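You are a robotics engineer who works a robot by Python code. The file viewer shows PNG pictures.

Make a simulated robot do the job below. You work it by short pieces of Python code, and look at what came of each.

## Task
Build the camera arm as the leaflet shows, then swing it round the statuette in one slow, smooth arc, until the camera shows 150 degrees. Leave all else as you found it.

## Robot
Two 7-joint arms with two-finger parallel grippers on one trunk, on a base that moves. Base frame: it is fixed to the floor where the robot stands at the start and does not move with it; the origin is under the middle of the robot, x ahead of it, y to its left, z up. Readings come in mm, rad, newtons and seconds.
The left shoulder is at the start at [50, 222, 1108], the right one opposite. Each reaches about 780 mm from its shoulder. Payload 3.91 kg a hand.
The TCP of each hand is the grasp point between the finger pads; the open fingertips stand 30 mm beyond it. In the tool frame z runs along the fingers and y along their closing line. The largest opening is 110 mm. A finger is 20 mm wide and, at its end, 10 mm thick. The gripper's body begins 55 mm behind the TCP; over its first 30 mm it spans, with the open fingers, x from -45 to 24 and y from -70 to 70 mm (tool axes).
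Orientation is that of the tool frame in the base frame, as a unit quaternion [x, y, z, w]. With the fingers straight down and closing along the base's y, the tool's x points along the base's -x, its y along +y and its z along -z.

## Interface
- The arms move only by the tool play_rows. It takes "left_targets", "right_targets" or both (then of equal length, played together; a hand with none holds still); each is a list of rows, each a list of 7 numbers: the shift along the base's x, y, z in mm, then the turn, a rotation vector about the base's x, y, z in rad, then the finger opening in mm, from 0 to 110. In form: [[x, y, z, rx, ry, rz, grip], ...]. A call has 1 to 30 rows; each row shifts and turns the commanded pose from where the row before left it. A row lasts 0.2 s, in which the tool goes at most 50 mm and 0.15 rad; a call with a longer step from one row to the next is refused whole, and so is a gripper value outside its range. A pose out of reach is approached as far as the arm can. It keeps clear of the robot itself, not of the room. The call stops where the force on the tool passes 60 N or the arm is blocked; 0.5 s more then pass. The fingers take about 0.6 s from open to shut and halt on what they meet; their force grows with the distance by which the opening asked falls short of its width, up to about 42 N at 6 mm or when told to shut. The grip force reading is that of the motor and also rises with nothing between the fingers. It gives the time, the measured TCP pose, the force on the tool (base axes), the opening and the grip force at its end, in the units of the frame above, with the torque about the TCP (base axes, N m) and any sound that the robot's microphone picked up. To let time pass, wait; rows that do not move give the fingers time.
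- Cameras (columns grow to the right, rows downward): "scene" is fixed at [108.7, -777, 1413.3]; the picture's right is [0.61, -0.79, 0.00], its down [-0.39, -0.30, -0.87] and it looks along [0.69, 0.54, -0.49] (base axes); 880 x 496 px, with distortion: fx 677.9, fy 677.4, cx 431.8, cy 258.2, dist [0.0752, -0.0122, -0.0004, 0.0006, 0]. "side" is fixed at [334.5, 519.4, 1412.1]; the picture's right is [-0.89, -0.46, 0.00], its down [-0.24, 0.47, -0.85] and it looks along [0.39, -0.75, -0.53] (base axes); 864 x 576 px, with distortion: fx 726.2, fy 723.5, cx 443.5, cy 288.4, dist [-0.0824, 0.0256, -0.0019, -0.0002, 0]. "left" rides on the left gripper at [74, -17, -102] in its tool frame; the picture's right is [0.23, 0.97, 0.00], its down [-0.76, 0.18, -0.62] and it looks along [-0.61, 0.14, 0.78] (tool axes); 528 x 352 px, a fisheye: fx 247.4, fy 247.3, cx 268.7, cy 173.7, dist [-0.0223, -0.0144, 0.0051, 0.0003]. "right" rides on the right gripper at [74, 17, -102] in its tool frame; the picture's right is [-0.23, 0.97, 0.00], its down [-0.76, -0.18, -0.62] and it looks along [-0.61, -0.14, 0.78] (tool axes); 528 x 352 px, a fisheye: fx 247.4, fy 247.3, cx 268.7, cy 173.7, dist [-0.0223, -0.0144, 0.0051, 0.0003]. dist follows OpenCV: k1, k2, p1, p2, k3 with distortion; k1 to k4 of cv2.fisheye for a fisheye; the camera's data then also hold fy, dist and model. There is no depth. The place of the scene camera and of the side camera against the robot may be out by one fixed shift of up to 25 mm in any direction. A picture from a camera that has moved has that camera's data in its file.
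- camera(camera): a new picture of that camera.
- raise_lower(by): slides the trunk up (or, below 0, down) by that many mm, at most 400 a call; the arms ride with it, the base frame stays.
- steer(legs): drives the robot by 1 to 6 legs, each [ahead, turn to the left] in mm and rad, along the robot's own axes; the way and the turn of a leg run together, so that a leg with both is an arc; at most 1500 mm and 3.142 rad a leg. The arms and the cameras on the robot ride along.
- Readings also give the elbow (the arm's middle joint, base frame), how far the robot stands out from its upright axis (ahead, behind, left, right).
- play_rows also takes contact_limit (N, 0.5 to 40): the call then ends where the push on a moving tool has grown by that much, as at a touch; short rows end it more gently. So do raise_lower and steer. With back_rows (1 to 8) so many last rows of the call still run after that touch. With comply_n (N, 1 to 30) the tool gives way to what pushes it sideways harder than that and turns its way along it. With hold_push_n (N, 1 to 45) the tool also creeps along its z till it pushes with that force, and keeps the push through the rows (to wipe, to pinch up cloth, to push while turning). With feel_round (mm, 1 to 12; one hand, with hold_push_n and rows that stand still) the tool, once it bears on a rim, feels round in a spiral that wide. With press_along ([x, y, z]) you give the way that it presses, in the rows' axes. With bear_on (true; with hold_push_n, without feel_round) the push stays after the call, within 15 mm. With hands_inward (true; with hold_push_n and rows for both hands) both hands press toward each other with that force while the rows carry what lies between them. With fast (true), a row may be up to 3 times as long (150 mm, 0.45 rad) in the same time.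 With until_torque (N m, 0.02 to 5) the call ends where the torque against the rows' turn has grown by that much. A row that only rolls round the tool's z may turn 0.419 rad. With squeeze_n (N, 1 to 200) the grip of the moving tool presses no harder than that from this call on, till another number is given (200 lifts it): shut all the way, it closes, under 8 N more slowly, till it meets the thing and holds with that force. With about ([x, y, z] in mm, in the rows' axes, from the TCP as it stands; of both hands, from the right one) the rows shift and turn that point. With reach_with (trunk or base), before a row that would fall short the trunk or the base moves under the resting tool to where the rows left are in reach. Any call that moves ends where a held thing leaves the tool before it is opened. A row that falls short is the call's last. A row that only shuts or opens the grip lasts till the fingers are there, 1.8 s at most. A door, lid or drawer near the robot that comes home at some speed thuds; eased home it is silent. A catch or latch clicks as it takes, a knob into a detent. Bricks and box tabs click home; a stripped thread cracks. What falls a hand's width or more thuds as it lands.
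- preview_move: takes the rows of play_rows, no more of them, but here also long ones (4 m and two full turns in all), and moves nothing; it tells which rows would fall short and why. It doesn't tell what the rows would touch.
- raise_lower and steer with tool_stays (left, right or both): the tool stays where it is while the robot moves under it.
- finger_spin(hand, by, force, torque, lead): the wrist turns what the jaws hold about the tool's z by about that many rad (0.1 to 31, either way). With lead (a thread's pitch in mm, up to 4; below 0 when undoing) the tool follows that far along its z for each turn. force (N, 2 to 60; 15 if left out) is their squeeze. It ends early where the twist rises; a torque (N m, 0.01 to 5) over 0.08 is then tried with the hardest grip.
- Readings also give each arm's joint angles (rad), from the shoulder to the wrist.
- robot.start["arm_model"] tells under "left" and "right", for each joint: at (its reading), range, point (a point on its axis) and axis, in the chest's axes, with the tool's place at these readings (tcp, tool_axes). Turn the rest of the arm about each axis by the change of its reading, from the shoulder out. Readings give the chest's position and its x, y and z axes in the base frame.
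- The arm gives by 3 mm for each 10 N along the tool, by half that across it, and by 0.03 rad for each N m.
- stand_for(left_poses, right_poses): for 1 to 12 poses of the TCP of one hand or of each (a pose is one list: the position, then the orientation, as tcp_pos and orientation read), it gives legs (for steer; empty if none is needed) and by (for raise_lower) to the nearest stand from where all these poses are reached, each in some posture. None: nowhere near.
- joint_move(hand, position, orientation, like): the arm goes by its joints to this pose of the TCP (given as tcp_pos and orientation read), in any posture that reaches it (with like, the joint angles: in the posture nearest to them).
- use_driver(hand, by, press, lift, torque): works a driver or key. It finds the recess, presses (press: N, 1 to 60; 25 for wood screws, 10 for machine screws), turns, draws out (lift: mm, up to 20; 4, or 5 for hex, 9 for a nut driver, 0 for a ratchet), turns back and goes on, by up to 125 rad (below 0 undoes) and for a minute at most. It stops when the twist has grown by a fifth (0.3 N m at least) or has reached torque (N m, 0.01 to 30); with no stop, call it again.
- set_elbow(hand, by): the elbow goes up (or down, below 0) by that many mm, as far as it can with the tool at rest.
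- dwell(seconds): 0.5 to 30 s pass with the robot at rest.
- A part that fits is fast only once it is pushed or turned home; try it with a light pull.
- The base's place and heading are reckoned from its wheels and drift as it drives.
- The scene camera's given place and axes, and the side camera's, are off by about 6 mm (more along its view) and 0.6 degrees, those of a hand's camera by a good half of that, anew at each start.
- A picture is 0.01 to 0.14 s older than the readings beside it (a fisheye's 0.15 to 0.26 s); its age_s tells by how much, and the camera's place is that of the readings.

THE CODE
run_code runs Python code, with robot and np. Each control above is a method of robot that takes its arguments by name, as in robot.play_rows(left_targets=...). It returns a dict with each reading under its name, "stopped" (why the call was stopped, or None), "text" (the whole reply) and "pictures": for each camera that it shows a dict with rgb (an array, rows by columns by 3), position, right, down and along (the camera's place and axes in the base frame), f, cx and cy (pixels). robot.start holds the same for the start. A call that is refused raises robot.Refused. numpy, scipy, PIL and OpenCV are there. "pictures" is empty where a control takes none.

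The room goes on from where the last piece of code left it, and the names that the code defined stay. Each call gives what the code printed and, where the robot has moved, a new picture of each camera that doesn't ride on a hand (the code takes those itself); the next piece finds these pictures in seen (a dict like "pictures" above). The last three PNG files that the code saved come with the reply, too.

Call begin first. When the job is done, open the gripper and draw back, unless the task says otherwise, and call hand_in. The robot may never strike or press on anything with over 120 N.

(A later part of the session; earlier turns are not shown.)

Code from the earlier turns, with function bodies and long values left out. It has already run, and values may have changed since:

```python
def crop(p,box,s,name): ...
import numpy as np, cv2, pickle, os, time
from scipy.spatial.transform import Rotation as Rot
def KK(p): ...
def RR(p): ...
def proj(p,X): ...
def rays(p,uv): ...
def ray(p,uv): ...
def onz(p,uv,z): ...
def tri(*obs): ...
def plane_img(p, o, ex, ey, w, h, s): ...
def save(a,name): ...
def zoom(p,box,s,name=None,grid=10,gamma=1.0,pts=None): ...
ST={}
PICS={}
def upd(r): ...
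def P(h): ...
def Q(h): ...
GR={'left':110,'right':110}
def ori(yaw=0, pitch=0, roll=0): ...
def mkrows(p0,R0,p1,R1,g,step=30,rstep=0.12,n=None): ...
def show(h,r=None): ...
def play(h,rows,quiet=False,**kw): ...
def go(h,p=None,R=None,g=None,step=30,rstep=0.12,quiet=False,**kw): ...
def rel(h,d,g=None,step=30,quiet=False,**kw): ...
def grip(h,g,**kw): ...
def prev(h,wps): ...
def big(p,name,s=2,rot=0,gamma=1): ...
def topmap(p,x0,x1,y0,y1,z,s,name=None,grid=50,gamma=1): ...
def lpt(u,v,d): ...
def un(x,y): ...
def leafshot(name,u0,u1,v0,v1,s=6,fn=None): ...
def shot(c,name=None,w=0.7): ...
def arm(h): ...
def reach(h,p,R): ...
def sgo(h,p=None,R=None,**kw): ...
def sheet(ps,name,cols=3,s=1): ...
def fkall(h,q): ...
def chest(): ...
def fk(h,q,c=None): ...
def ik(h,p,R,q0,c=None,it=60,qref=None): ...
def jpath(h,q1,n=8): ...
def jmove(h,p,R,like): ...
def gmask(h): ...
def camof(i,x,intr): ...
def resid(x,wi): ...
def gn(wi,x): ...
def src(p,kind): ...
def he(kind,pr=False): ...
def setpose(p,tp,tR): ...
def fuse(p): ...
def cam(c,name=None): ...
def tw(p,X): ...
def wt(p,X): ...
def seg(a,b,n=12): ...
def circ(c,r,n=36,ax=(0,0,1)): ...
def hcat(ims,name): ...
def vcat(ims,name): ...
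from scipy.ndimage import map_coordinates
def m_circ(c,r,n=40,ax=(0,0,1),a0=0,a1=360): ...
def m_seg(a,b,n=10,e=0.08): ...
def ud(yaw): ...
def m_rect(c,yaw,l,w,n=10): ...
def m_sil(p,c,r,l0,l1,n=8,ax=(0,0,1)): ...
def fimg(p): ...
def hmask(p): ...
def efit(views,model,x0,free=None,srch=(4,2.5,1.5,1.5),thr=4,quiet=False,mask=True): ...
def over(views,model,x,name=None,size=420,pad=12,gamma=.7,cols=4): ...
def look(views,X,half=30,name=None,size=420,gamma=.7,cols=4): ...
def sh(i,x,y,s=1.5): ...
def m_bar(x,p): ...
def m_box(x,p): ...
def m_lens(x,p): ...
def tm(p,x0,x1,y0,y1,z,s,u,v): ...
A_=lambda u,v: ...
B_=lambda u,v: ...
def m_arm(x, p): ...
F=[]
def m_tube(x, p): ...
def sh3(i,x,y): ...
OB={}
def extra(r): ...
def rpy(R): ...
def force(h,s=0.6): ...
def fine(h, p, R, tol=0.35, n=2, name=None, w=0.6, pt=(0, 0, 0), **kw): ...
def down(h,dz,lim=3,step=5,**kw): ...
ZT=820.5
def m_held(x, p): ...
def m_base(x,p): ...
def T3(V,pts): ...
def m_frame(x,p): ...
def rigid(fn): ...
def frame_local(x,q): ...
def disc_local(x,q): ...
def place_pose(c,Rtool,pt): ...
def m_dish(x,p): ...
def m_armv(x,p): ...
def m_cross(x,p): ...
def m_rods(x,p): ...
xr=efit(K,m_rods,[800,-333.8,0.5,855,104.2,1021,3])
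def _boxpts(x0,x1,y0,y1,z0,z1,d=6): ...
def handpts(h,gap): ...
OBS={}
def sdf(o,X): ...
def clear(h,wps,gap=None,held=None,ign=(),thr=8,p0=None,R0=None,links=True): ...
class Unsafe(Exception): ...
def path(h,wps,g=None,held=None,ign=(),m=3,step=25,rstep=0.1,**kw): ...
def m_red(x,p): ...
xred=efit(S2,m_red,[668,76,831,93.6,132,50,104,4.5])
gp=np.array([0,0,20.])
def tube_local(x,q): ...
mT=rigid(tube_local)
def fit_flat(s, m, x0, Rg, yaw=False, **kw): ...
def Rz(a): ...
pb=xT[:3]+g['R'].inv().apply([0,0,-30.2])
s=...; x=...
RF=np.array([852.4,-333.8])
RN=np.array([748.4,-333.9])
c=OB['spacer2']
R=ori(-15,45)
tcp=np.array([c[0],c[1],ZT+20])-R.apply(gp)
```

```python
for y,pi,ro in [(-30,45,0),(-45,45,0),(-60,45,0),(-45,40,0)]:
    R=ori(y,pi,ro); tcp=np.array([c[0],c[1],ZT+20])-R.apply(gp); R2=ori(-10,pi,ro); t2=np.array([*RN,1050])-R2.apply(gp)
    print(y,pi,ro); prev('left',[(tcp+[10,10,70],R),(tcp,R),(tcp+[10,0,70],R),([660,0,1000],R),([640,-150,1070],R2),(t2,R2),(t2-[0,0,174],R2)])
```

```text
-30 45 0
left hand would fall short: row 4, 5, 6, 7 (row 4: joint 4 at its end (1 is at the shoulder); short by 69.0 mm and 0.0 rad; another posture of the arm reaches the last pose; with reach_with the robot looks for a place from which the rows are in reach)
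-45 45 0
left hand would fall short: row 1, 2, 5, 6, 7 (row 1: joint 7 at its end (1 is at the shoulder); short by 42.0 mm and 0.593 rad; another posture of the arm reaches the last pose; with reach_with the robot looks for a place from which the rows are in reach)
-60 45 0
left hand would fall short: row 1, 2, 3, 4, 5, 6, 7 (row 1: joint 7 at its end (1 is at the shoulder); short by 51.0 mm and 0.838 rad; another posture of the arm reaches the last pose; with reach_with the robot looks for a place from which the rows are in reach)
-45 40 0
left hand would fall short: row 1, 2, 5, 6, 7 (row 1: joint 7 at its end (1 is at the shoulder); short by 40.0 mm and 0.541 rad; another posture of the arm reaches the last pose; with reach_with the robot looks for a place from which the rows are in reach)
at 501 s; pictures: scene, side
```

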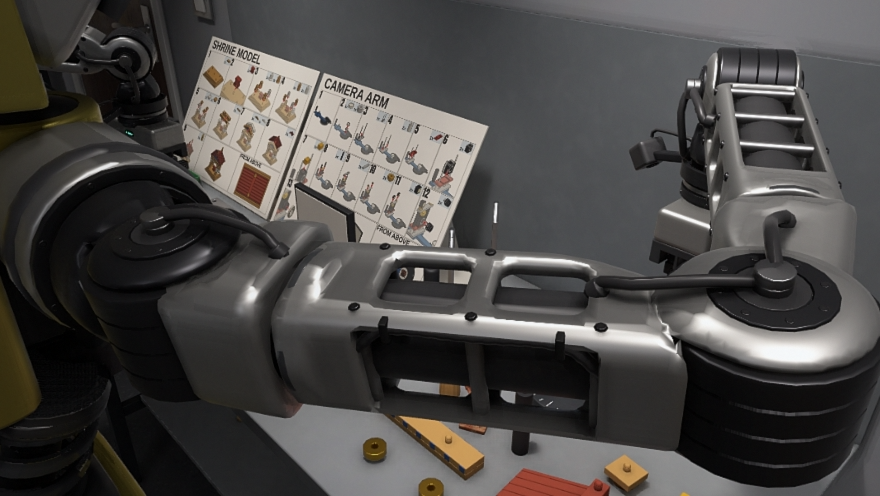

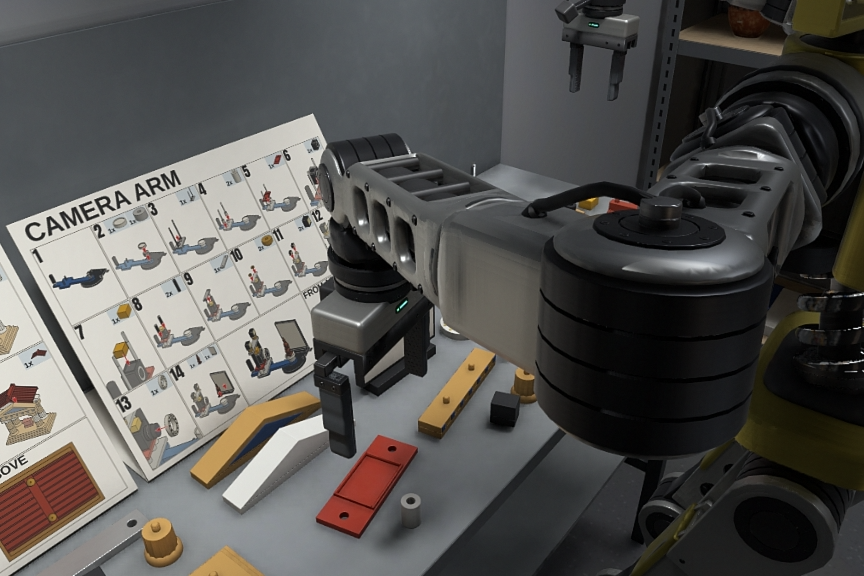

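```python
R=ori(-30,45); tcp=np.array([c[0],c[1],ZT+20])-R.apply(gp)
path('left',[(tcp+[10,10,70],R),(tcp+[0,0,36],R)],g=40)
s=fine('left',tcp+[0,0,33],R,n=1)
x=efit([s],m_tube,c,free=[0,1],srch=(2,1.5)); i1=over([s],m_tube,x,size=400)
print(clear('left',[(tcp,R)],ign=['spacer2'],thr=12))
down('left',33,lim=4,step=4)
grip('left',0,squeeze_n=30)
g=shot('left','g_sp2'); print(g['T'],tcp)
rel('left',[10,0,50],step=10,quiet=True)
del OBS['spacer2']
s=shot('left'); mT.R0=g['R'].inv(); x0=np.array([*wt(g,c[:3]),0,0,0,c[3],c[4],30]); print(x0)
xT=efit([s],mT,x0,free=[0,1,2],srch=(2,1.5,1.5)); hcat([i1,over([s],mT,xT,size=400)],'a.png')
```

```text
left at [590.4 104.2 890.6] [  0.15 -45.4  -30.09] elbow [294.5, 253.0, 1236.2] chest z 1190.3
fine err [-0.67  0.16  0.39] [ 0.02  0.19 -0.03]
fit [601.84  97.3  850.1    9.92   4.31] n 64 / 64 mad 0.33
  close: {('finger', 'table'): (5.9, [591.0, 104.0, 855.0])}
5.9
left p [589.9 102.6 854.4] rpy [  0.2  -45.13 -30.08] F [-0.4, -0.4, -1.0] T [0.0, 0.01, -0.01] gap 40.5 gf 0.0 t 508.2 
left p [590.  102.3 854.8] rpy [  0.42 -44.71 -30.26] F [-0.1, 0.9, 0.8] T [-0.01, -0.03, 0.01] gap 17.9 gf 25.1 t 509.8 
[590.42 102.66 854.7 ] [590.57 103.58 854.64]
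[-6.59  0.85 12.97  0.    0.    0.    9.92  4.31 30.  ]
fit [-2.43 -1.14  6.16  0.    0.    0.    9.92  4.31 30.  ] n 34 / 68 mad 0.38
at 513 s; pictures: scene, side, a.png
```

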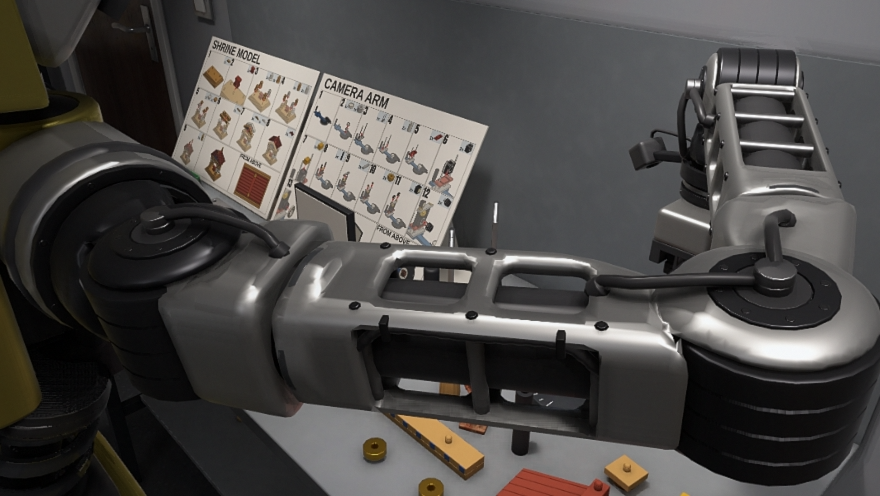

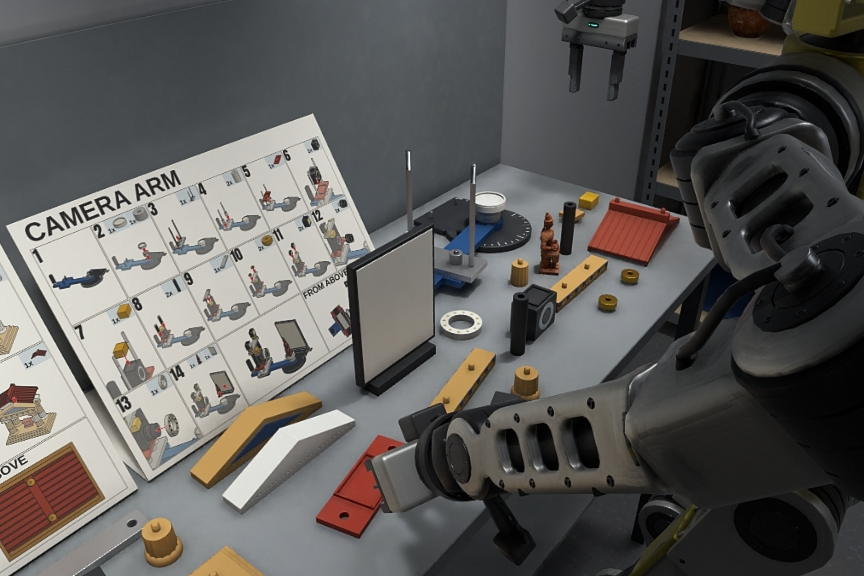

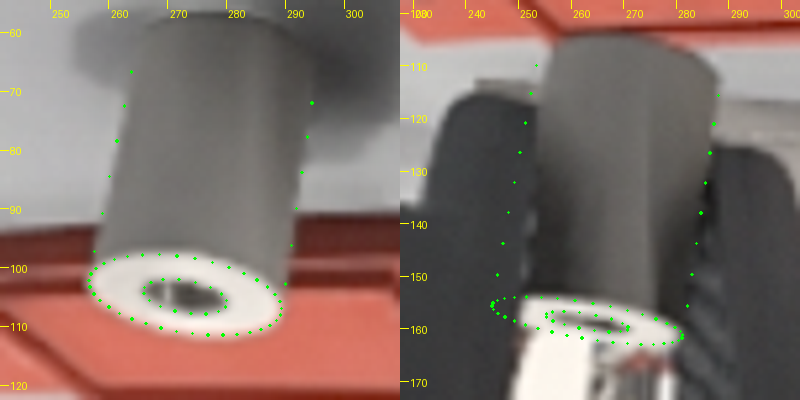

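```python
xT=x0.copy(); xT[1]=0.1; i1=over([s],mT,xT,size=400)
pb=xT[:3]+g['R'].inv().apply([0,0,-29.6]); R=Rz(22)*g['R']
held=np.array([[*(pb+g['R'].inv().apply([0,0,z])),11] for z in(10,20)])
top=place_pose([*RN,1045],R,pb)
path('left',[([640,80,960],ori(-15,15)),([660,-20,1080],ori(-5,5)),([680,-220,1090],ori(-5,20)),([730,-320,1090],R),(top,R)],held=held)
arm('left')
print(clear('left',[(place_pose([*RN,858],R,pb),R)],ign=[('finger','rodN')],thr=15)); print(reach('left',place_pose([*RN,858],R,pb),R))
s=fine('left',[*RN,1028],R,pt=pb,n=1)
def m_rod1(x,p): return np.concatenate([m_sil(p,[x[0],x[1],0],x[2],940,990,14),m_sil(p,[x[0],x[1],0],x[3],994,1021,14)])
x=efit([s],m_rod1,[*RN,4,3.8],free=[1,2,3]); print(tw(s,pb))
uv=np.r_[proj(s,m_rod1(x,s)[:,:3]),proj(s,mT(xT,s)[:,:3])]
hcat([i1,zoom(s,(220,20,330,180),4,pts=uv,gamma=.7)],'a.png')
```

```text
left at [ 734.6 -333.8 1079.5] [ -0.54 -44.82  -7.72] elbow [672.1, -34.1, 1235.3] chest z 1191.6
left q [1.723, 0.208, -1.627, 1.944, -2.21, 1.639, -1.384] elbow [672.1, -34.1, 1235.3] chest [292.9, -238.1, 1191.6] base [295.0, -241.6, -0.166]
  close: {('finger', 'bossN'): (1.8, [735.0, -332.0, 892.0]), ('finger', 'frame'): (7.2, [735.0, -332.0, 892.0])}
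1.8
(True, 'every row is in reach')
fine err [ 0.46 -0.3   0.89] [-0.07  0.08 -0.02]
fit [ 748.4  -334.22    3.92    0.94] n 56 / 56 mad 0.47
[ 747.99 -333.56 1027.12]
at 521 s; pictures: scene, side, a.png
```

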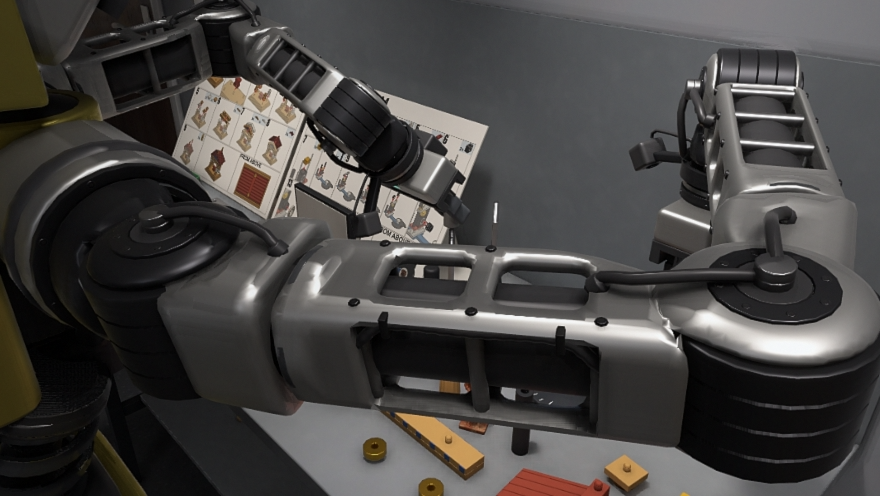

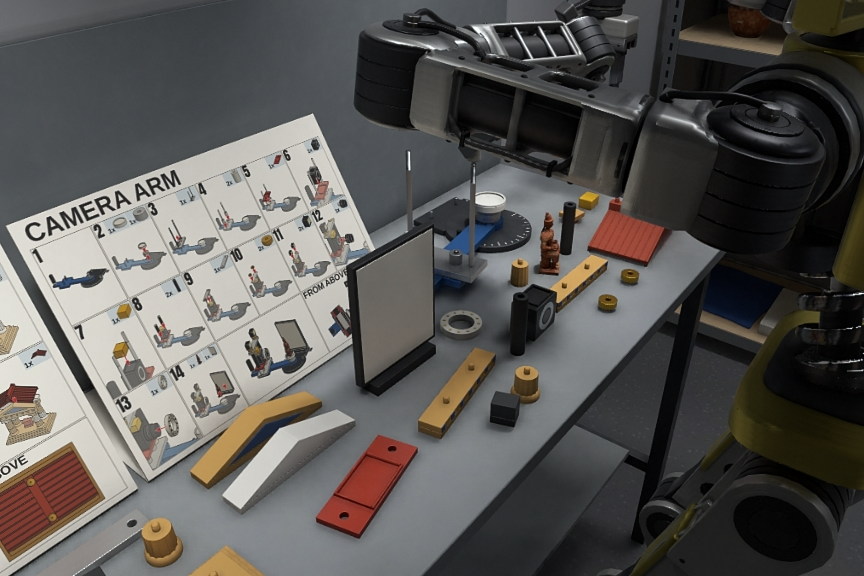

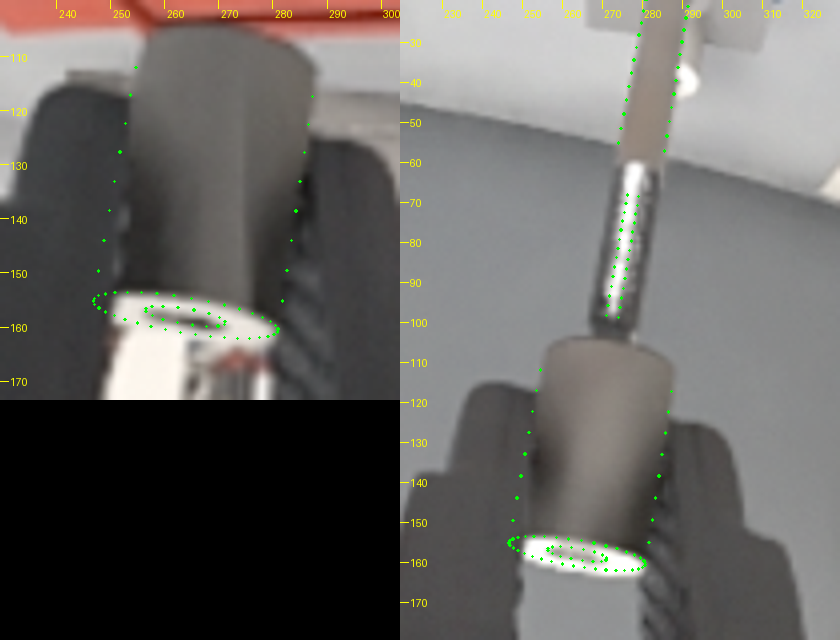

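```python
def onrod(h,pb,zend,tries=4,push=5,fr=2):
    for k in range(tries+1):
        s=shot(h); z=tw(s,pb)[2]
        if z-zend<1.5: break
        dz=min(z-zend,z-985) if z>987 else z-zend
        r=down(h,dz,lim=4,step=2 if z>987 else 4,quiet=True); s=shot(h); print(' at',tw(s,pb),ST[h+'_wrist_force'])
        if r['stopped']:
            if tw(s,pb)[2]<985 or k==tries: break
            play(h,[[0,0,0,0,0,0,GR[h]]]*5,quiet=True,hold_push_n=push,feel_round=fr,press_along=[0,0,-1]); s=shot(h); print(' felt',tw(s,pb),ST[h+'_wrist_force'])
    return s
s=onrod('left',pb,862); arm('left'); big(s,'a.png',1.5)
```

```text
>> stopped in row 21 (left hand): the force on the tool changed by as much as was asked; the commanded pose now lies on the row's line, as far along as the tool got
 at [ 748.78 -332.8   991.86] [-0.4, -1.4, -0.9]
 felt [ 748.67 -332.86  912.06] [-0.1, 0.1, -0.3]
 at [ 748.24 -332.58  861.15] [0.4, -0.7, -0.6]
left q [1.415, 0.133, -1.965, 1.794, -2.595, 1.449, -1.185] elbow [674.2, -53.1, 1136.5] chest [292.8, -237.9, 1191.6] base [295.0, -241.6, -0.166]
at 545 s; pictures: scene, side, a.png
```

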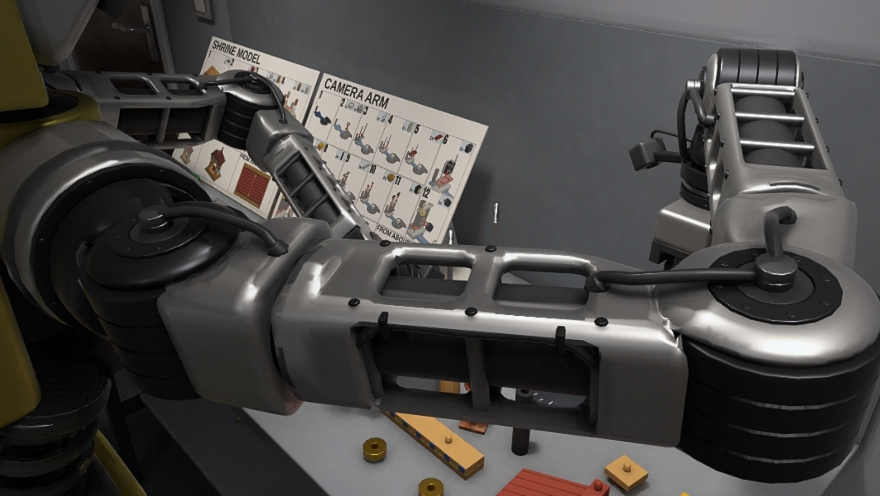

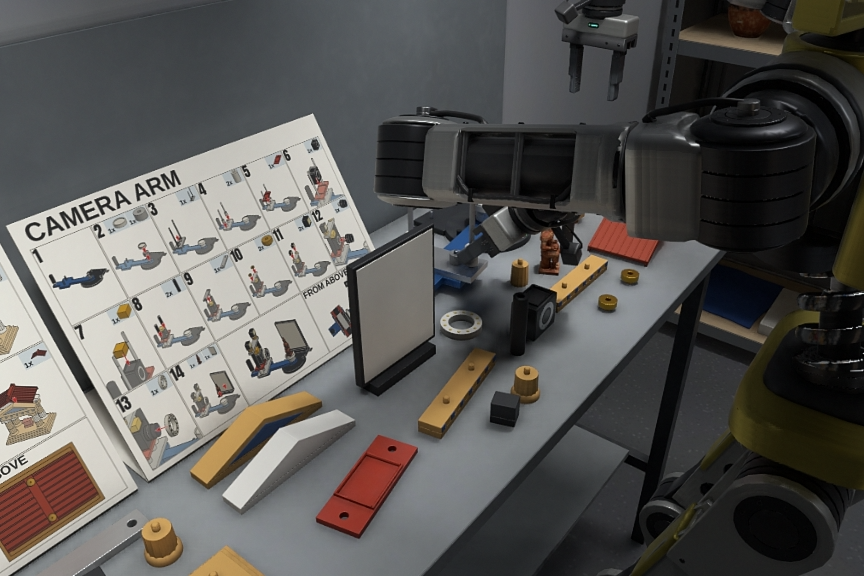

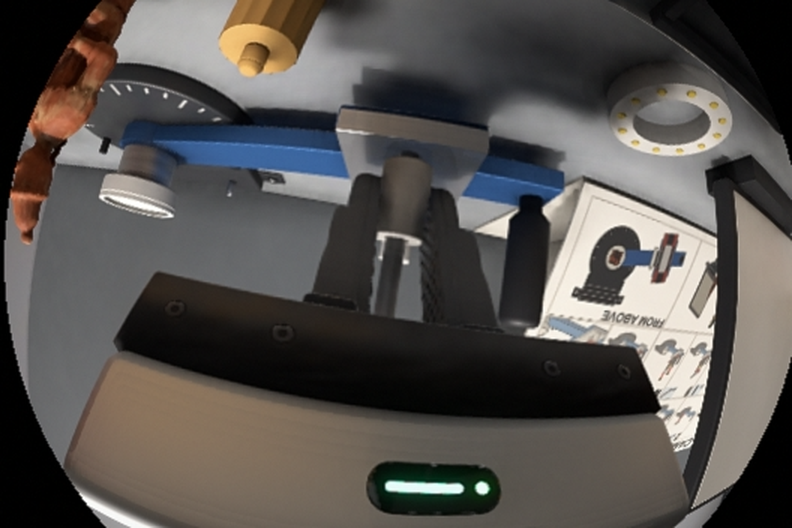

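```python
down('left',3,lim=4,step=1,quiet=True); grip('left',30)
rel('left',-Q('left').apply([0,0,1])*50,step=5,contact_limit=5,quiet=True)
OBS['spN']=('cyl',*RN,10,886)
R=ori(xred[3],0); pt=np.array([-2.5,0,0]); tcp=place_pose([xred[0],xred[1],ZT+32],R,pt)
path('left',[([690,-310,1000],ori(-5,30)),([660,-200,1060],ori(5,10)),([630,0,1040],ori(50,0)),(tcp+[0,0,110],R),(tcp+[0,0,35],R)],g=68)
s=fine('left',tcp+[0,0,30],R,n=1)
x=efit([s],m_red,xred,free=[0,1,3])
print(clear('left',[(tcp,R)],ign=['red'],thr=12))
down('left',s['T'][2]-tcp[2],lim=4,step=3)
grip('left',0,squeeze_n=40)
g=shot('left','g_red'); print(g['T'],tcp,force('left'))
rel('left',[0,0,50],step=10,quiet=True)
del OBS['red']
def red_local(x,q): return np.concatenate([m_rect([0,0,0],0,131.8,49.9,14),m_circ([52,0,0],4.85,16),m_circ([-52,0,0],4.85,16)])
mR=rigid(red_local); mR.R0=g['R'].inv()*Rz(xred[3])
s=shot('left'); x0=np.array([*wt(g,xred[:3]),0,0,0]); print(x0)
xR=fit_flat(s,mR,x0,g['R'],yaw=True); print(xR); xR2=efit([s],mR,xR); over([s],mR,xR,'a.png',size=600)
```

```text
left p [ 734.2 -331.5  892.9] rpy [  0.48 -44.77  -8.39] F [0.2, 0.1, 0.2] T [-0.02, 0.0, -0.01] gap 29.8 gf 0.1 t 546.5 
left at [666.3  74.4 887.3] [ 0.16 -0.01 93.56] elbow [461.0, 256.4, 1175.2] chest z 1191.6
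fine err [-0.13  0.58 -0.23] [ 0.02 -0.12  0.08]
fit [665.82  75.92 828.02  93.75 131.79  49.91 104.     4.86] n 88 / 88 mad 0.25
  close: {('finger', 'table'): (2.0, [666.0, 74.0, 852.0])}
2.0
left p [665.6  72.4 852.3] rpy [ 0.16 -0.01 93.73] F [0.7, 0.1, 0.4] T [-0.01, 0.0, -0.02] gap 67.9 gf 0.0 t 559.6 
left p [665.8  71.9 852.2] rpy [ 0.08 -0.08 93.65] F [0.6, 0.2, 0.8] T [-0.01, 0.02, 0.0] gap 49.0 gf 41.8 t 560.6 
[665.76  72.88 852.1 ] [665.79  74.03 852.5 ] (array([-0.4,  0.6,  0.1]), array([0.07, 0.04, 0.  ]))
[-3.62 -0.16 24.09  0.    0.    0.  ]
fit [-0.3  -0.67 -0.09] n 66 / 88 mad 0.44
[-2.97  0.18 24.09  0.   -0.    0.09]
fit [-2.72  0.17 22.61  2.96  0.13  0.05] n 63 / 88 mad 0.27
at 564 s; pictures: scene, side, a.png
```

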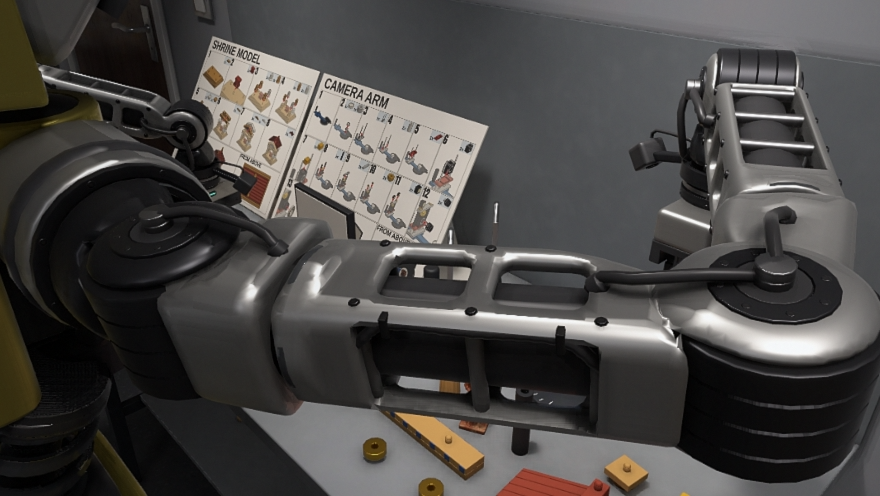

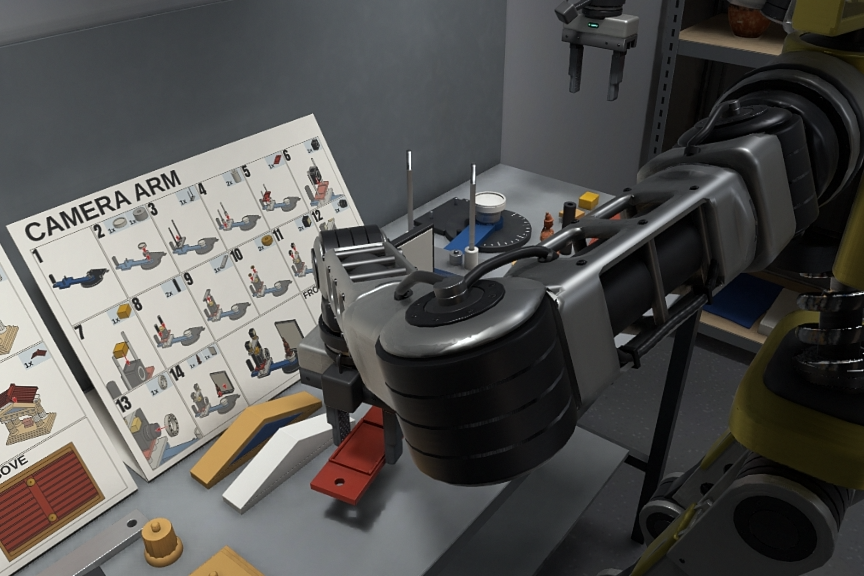

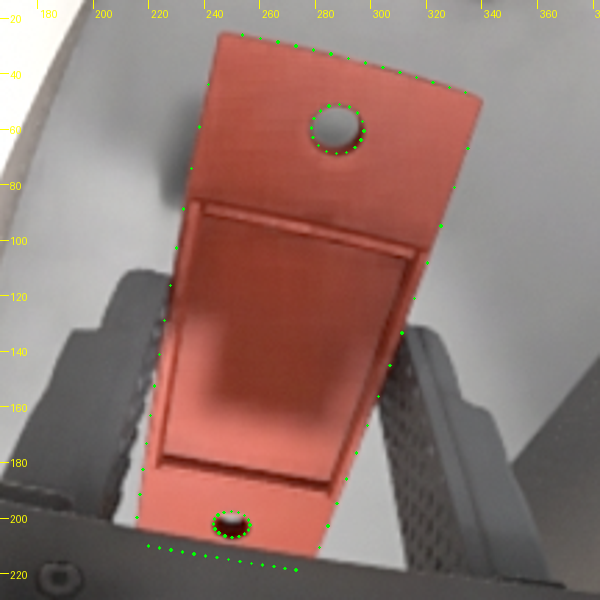

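```python
Rp=Rot.from_rotvec(np.radians(xR[3:6]))*mR.R0   # plate axes in the tool frame
R=Rz(180.05)*Rz(180)*Rp.inv(); print(rpy(R))
pb=xR[:3]+Rp.apply([0,0,-7.5]); C=(RF+RN)/2
held=np.c_[Rp.apply(_boxpts(-66,66,-25,25,-7.5,3,10))+xR[:3],np.zeros(len(_boxpts(-66,66,-25,25,-7.5,3,10)))]
top=place_pose([*C,1045],R,pb)
path('left',[([620,60,1000],ori(80,0)),([640,0,1085],ori(40,0)),([700,-200,1090],ori(10,0)),(top+[0,0,10],R),(top,R)],held=held)
arm('left')
print(clear('left',[(place_pose([*C,886],R,pb),R)],thr=15)); print(reach('left',place_pose([*C,886],R,pb),R))
s=fine('left',[*C,1027],R,pt=pb,n=1)
xR=fit_flat(s,mR,xR,g['R'],yaw=True); pb=xR[:3]+Rp.apply([0,0,-7.5]); print(xR,tw(s,pb))
x=efit([s],m_rods,xr,free=[0,1]); uv=np.r_[proj(s,m_rods(x,s)[:,:3]),proj(s,mR(xR,s)[:,:3])]
zoom(s,(190,0,370,230),4,'a.png',pts=uv,gamma=.7)
```

```text
[ 0.14 -0.06  0.04]
left at [ 798.1 -332.7 1076.5] [0.11 0.23 0.11] elbow [670.8, -78.2, 1224.6] chest z 1194.7
left q [1.662, 0.059, -1.456, 1.068, -1.546, 1.724, -1.96] elbow [670.8, -78.2, 1224.6] chest [292.3, -238.2, 1194.7] base [295.0, -241.6, -0.166]
  close: {('body', 'rodF'): (5.8, [798.0, -334.0, 959.0]), ('wrist', 'rodN'): (10.2, [797.0, -334.0, 918.0]), ('cam', 'rodN'): (12.4, [797.0, -334.0, 918.0])}
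5.8
(True, 'every row is in reach')
fine err [ 0.09  0.85 -0.51] [ 0.04  0.35 -0.14]
fit [ 0.03 -0.06  0.04] n 67 / 88 mad 0.43
[-2.91  0.16 24.09  0.   -0.    0.06] [ 800.45 -334.74 1027.52]
fit [ 799.16 -332.84    0.05  856.45  104.   1022.22    3.67] n 82 / 160 mad 0.57
at 572 s; pictures: scene, side, a.png
```

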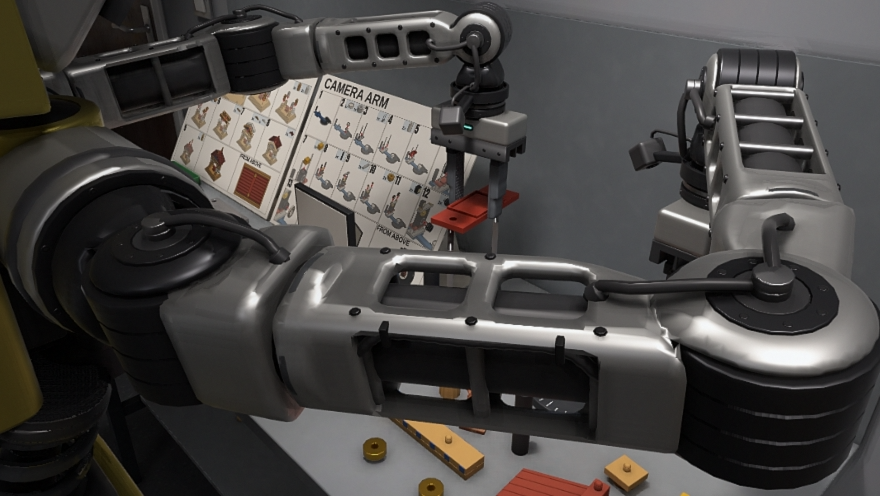

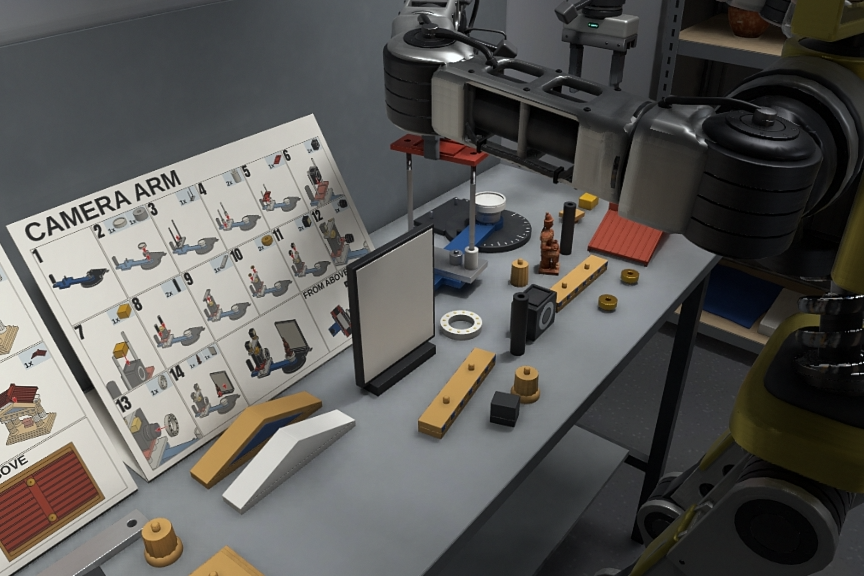

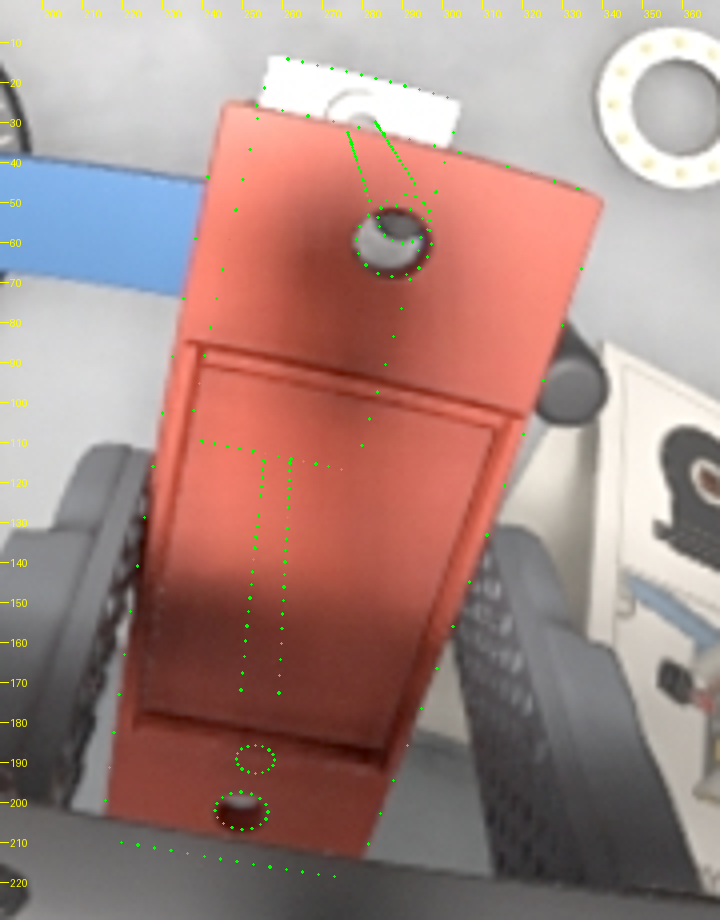

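```python
rel('left',[-0.6,1.0,-2],step=2,quiet=True)
s=onrod('left',pb,890)
if tw(s,pb)[2]<893:
    down('left',8,lim=5,step=1); s=shot('left'); print(tw(s,pb),force('left'))
arm('left'); big(s,'a.png',1.5)
```

```text
>> stopped in row 4 (left hand): the force on the tool changed by as much as was asked; the commanded pose now lies on the row's line, as far along as the tool got
 at [ 800.42 -333.71 1021.5 ] [0.2, -0.4, -0.2]
   >> the left tool went since the first touch: [-0.7, -0.5, -29.1]
   >> stopped in row 5 (left hand): it sank and bears again, or is held from two sides; the commanded pose is now the measured one
 felt [ 800.5  -334.44  992.68] [1.0, 0.5, 0.2]
   >> stopped in row 3 (left hand): the force on the tool changed by as much as was asked; the commanded pose now lies on the row's line, as far along as the tool got
 at [ 800.66 -334.44  992.03] [-0.6, -0.1, -2.3]
 felt [ 800.2  -333.79  912.29] [-1.8, 1.1, -0.1]
 at [ 799.9  -334.07  889.9 ] [-2.2, -0.4, -1.1]
   >> stopped in row 7 (left hand): the force on the tool changed by as much as was asked; the commanded pose now lies on the row's line, as far along as the tool got
left p [ 795.5 -335.3  917.8] rpy [ 0.23 -0.57 -0.46] F [-0.9, 0.5, 0.2] T [0.02, 0.12, -0.02] gap 49.0 gf 42.2 t 602.5 STOP stopped in row 7 (left hand): the force on the tool changed by as much as was asked; the commanded pose now lies on the row's line, as far along as the tool got
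[ 800.05 -334.95  886.48] (array([-1.9,  2. ,  1.2]), array([0.09, 0.15, 0.02]))
left q [1.419, 0.063, -1.6, 1.084, -1.707, 1.463, -1.955] elbow [668.5, -76.9, 1141.1] chest [292.6, -237.9, 1186.2] base [295.0, -241.6, -0.166]
at 604 s; pictures: scene, side, a.png
```

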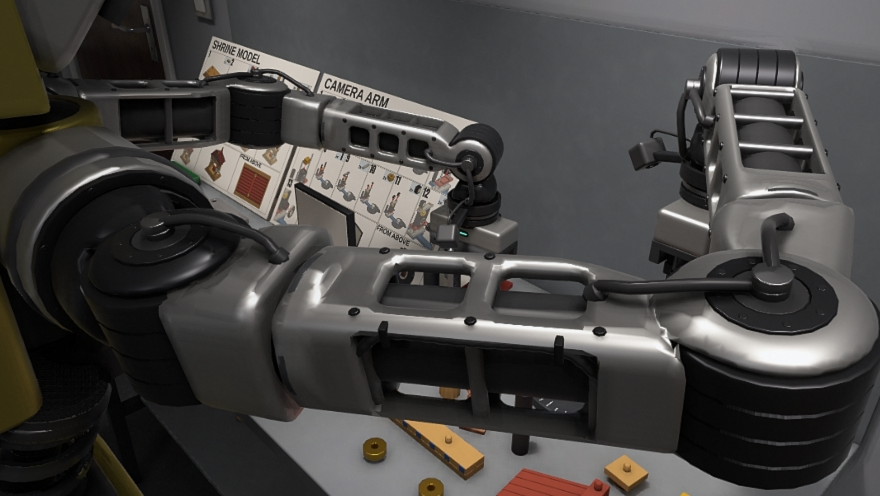

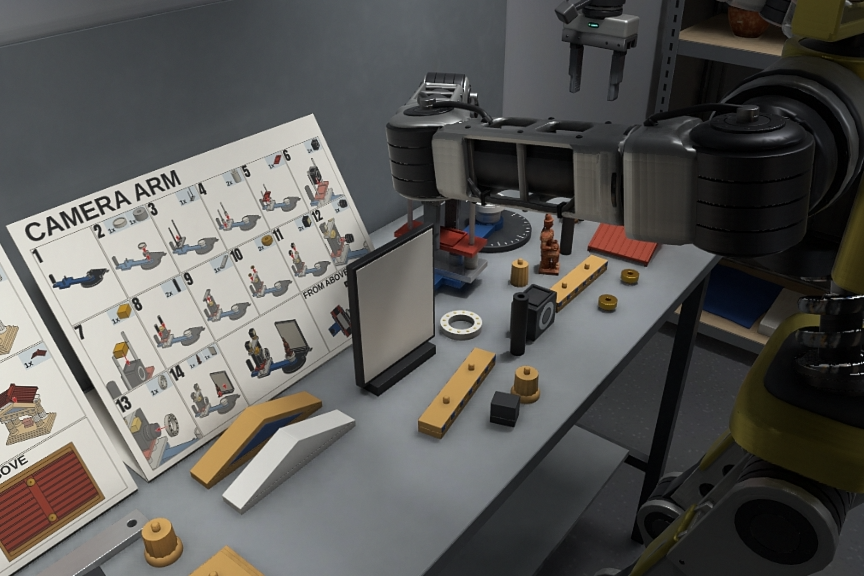

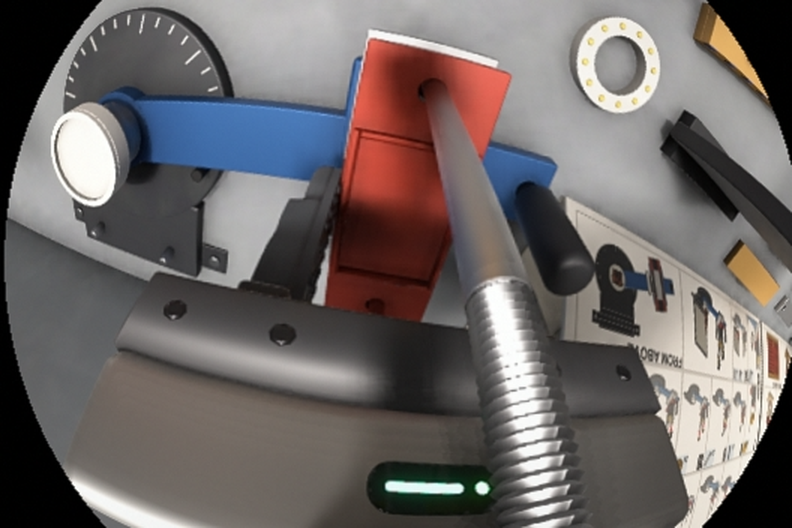

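```python
sth=s; PICS['thread']=s
grip('left',60)
rel('left',[0,0,150],step=6,contact_limit=6)
x=efit([sth],lambda x,p:m_sil(p,[x[0],x[1],0],4,905,990,30),[*RN],srch=(12,8,4,2),mask=False)
d=sth['position'][:2]-x; d/=np.linalg.norm(d); zs=np.arange(993,1012,.02)
G=cv2.cvtColor(sth['rgb'],cv2.COLOR_RGB2GRAY).astype(float); uv=proj(sth,np.c_[np.tile(x+d*3.7,(len(zs),1)),zs]); I=map_coordinates(G,[uv[:,1],uv[:,0]],order=1); I-=np.convolve(I,np.ones(125)/125,'same'); I=I[70:-70]
ps=np.arange(.6,3,.01); A=[abs((I*np.exp(2j*np.pi*zs[70:-70]/p)).sum()) for p in ps]; print('pitch',ps[np.argmax(A)],uv[[0,-1]])
OBS['red']=('box',*C,0,132,50,897)
s=shot('left'); x=efit([s],m_red,[*C,894,0,131.8,49.9,104,4.85],free=[0,1,3]); 
hcat([zoom(sth,(290,170,400,352),3.5),over([s],m_red,x,size=636)],'a.png')
```

```text
left p [ 795.3 -335.7  917.8] rpy [ 0.12 -1.03 -0.46] F [-0.6, 0.2, -0.3] T [-0.02, 0.0, 0.02] gap 60.2 gf 0.0 t 604.5 
left p [ 797.2 -335.4 1067.6] rpy [ 0.12 -1.03 -0.46] F [0.5, 0.1, -0.7] T [0.01, 0.0, -0.04] gap 60.2 gf 0.1 t 610.9 
fit [ 747.2  -334.12] n 60 / 60 mad 0.26
pitch 1.2300000000000004 [[328.95 188.68]
 [354.73 308.08]]
fit [ 800.51 -335.19  894.     -0.37  131.8    49.9   104.      4.85] n 87 / 88 mad 0.34
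at 612 s; pictures: scene, side, a.png
```

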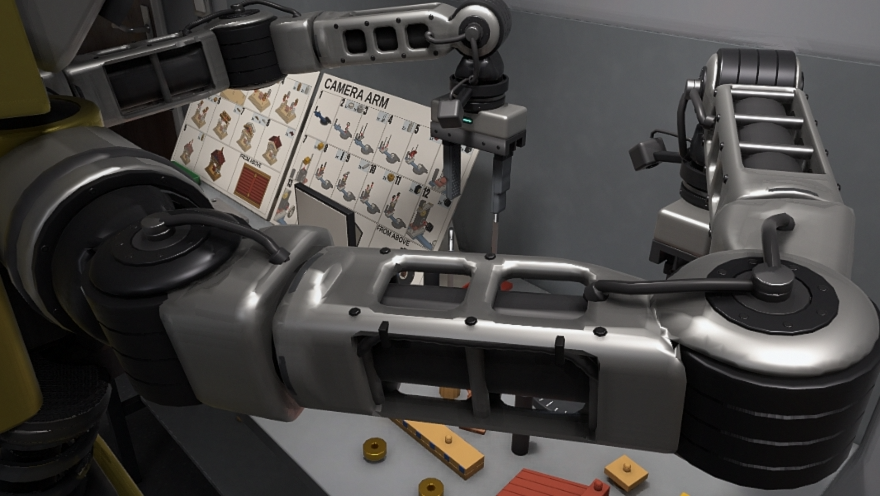

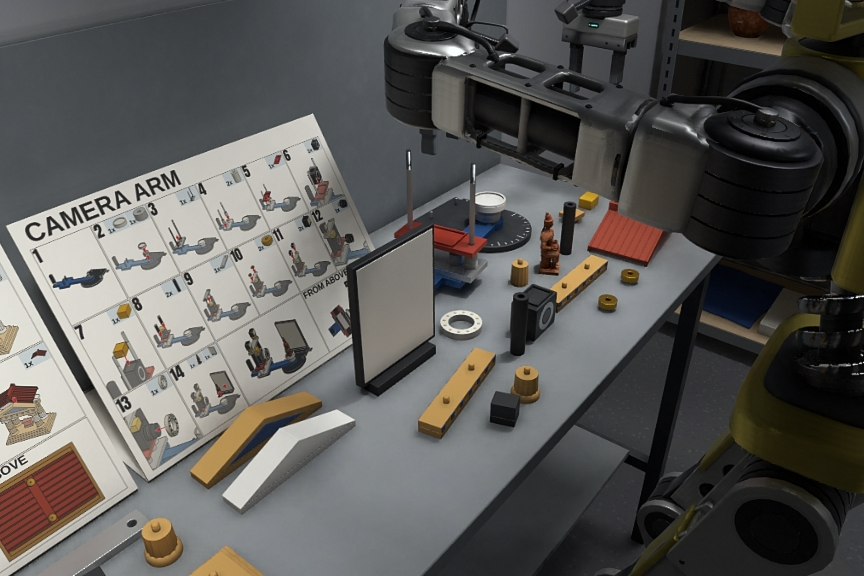

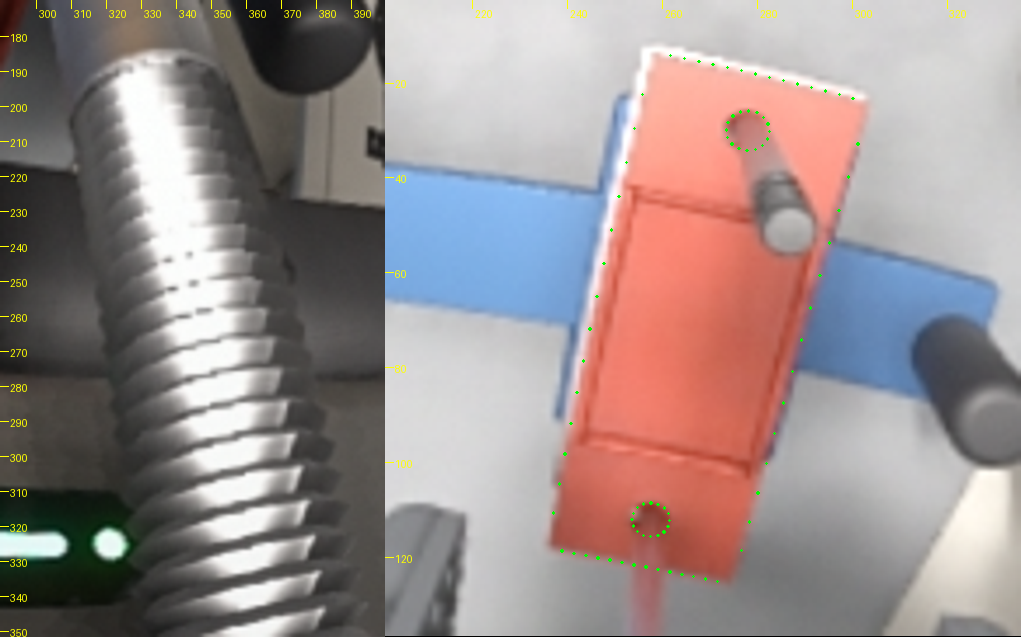

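```python
path('left',[([720,-200,1100],ori(0,0)),([640,60,1080],ori(10,0))])
CB=[]
for i,(p,R) in enumerate([([640,-300,985],ori(-97,0)),([600,-290,975],ori(-20,10)),([650,-290,975],ori(-170,0))]):
    path('right',([([640,-420,1060],ori(-97,0))] if i==0 else [])+[(p,R)],g=80); CB.append(shot('right',f'cb{i}'))
def m_cb(x,p):
    # x,y,ztop,yaw(of long side),L,W, pocket l,w
    u,v=ud(x[3]); c=np.array(x[:3]); o=[m_rect(c,x[3],x[4],x[5],10),m_rect(c,x[3],x[6],x[7],8)]
    return np.concatenate(o)
vcat([look(CB,[631,-275,860],50,size=500,gamma=.5),look([F[0],F[1],PICS['g_sp1']],[631,-275,860],50,size=500,gamma=.5)],'a.png')
```

```text
left at [ 639.3   61.5 1080.9] [-0.24 -0.09  9.76] elbow [445.5, 264.8, 1194.9] chest z 1188.0
right at [ 640.8 -298.4  984. ] [  0.02  -0.32 -96.89] elbow [579.1, -578.3, 1197.8] chest z 1190.4
right at [ 600.1 -290.1  975.4] [ -0.   -9.9 -20. ] elbow [588.4, -564.9, 1207.8] chest z 1190.4
right at [ 651.7 -289.7  974.9] [  -0.1     0.12 -170.02] elbow [586.7, -571.6, 1178.3] chest z 1185.7
at 630 s; pictures: scene, side, a.png
```

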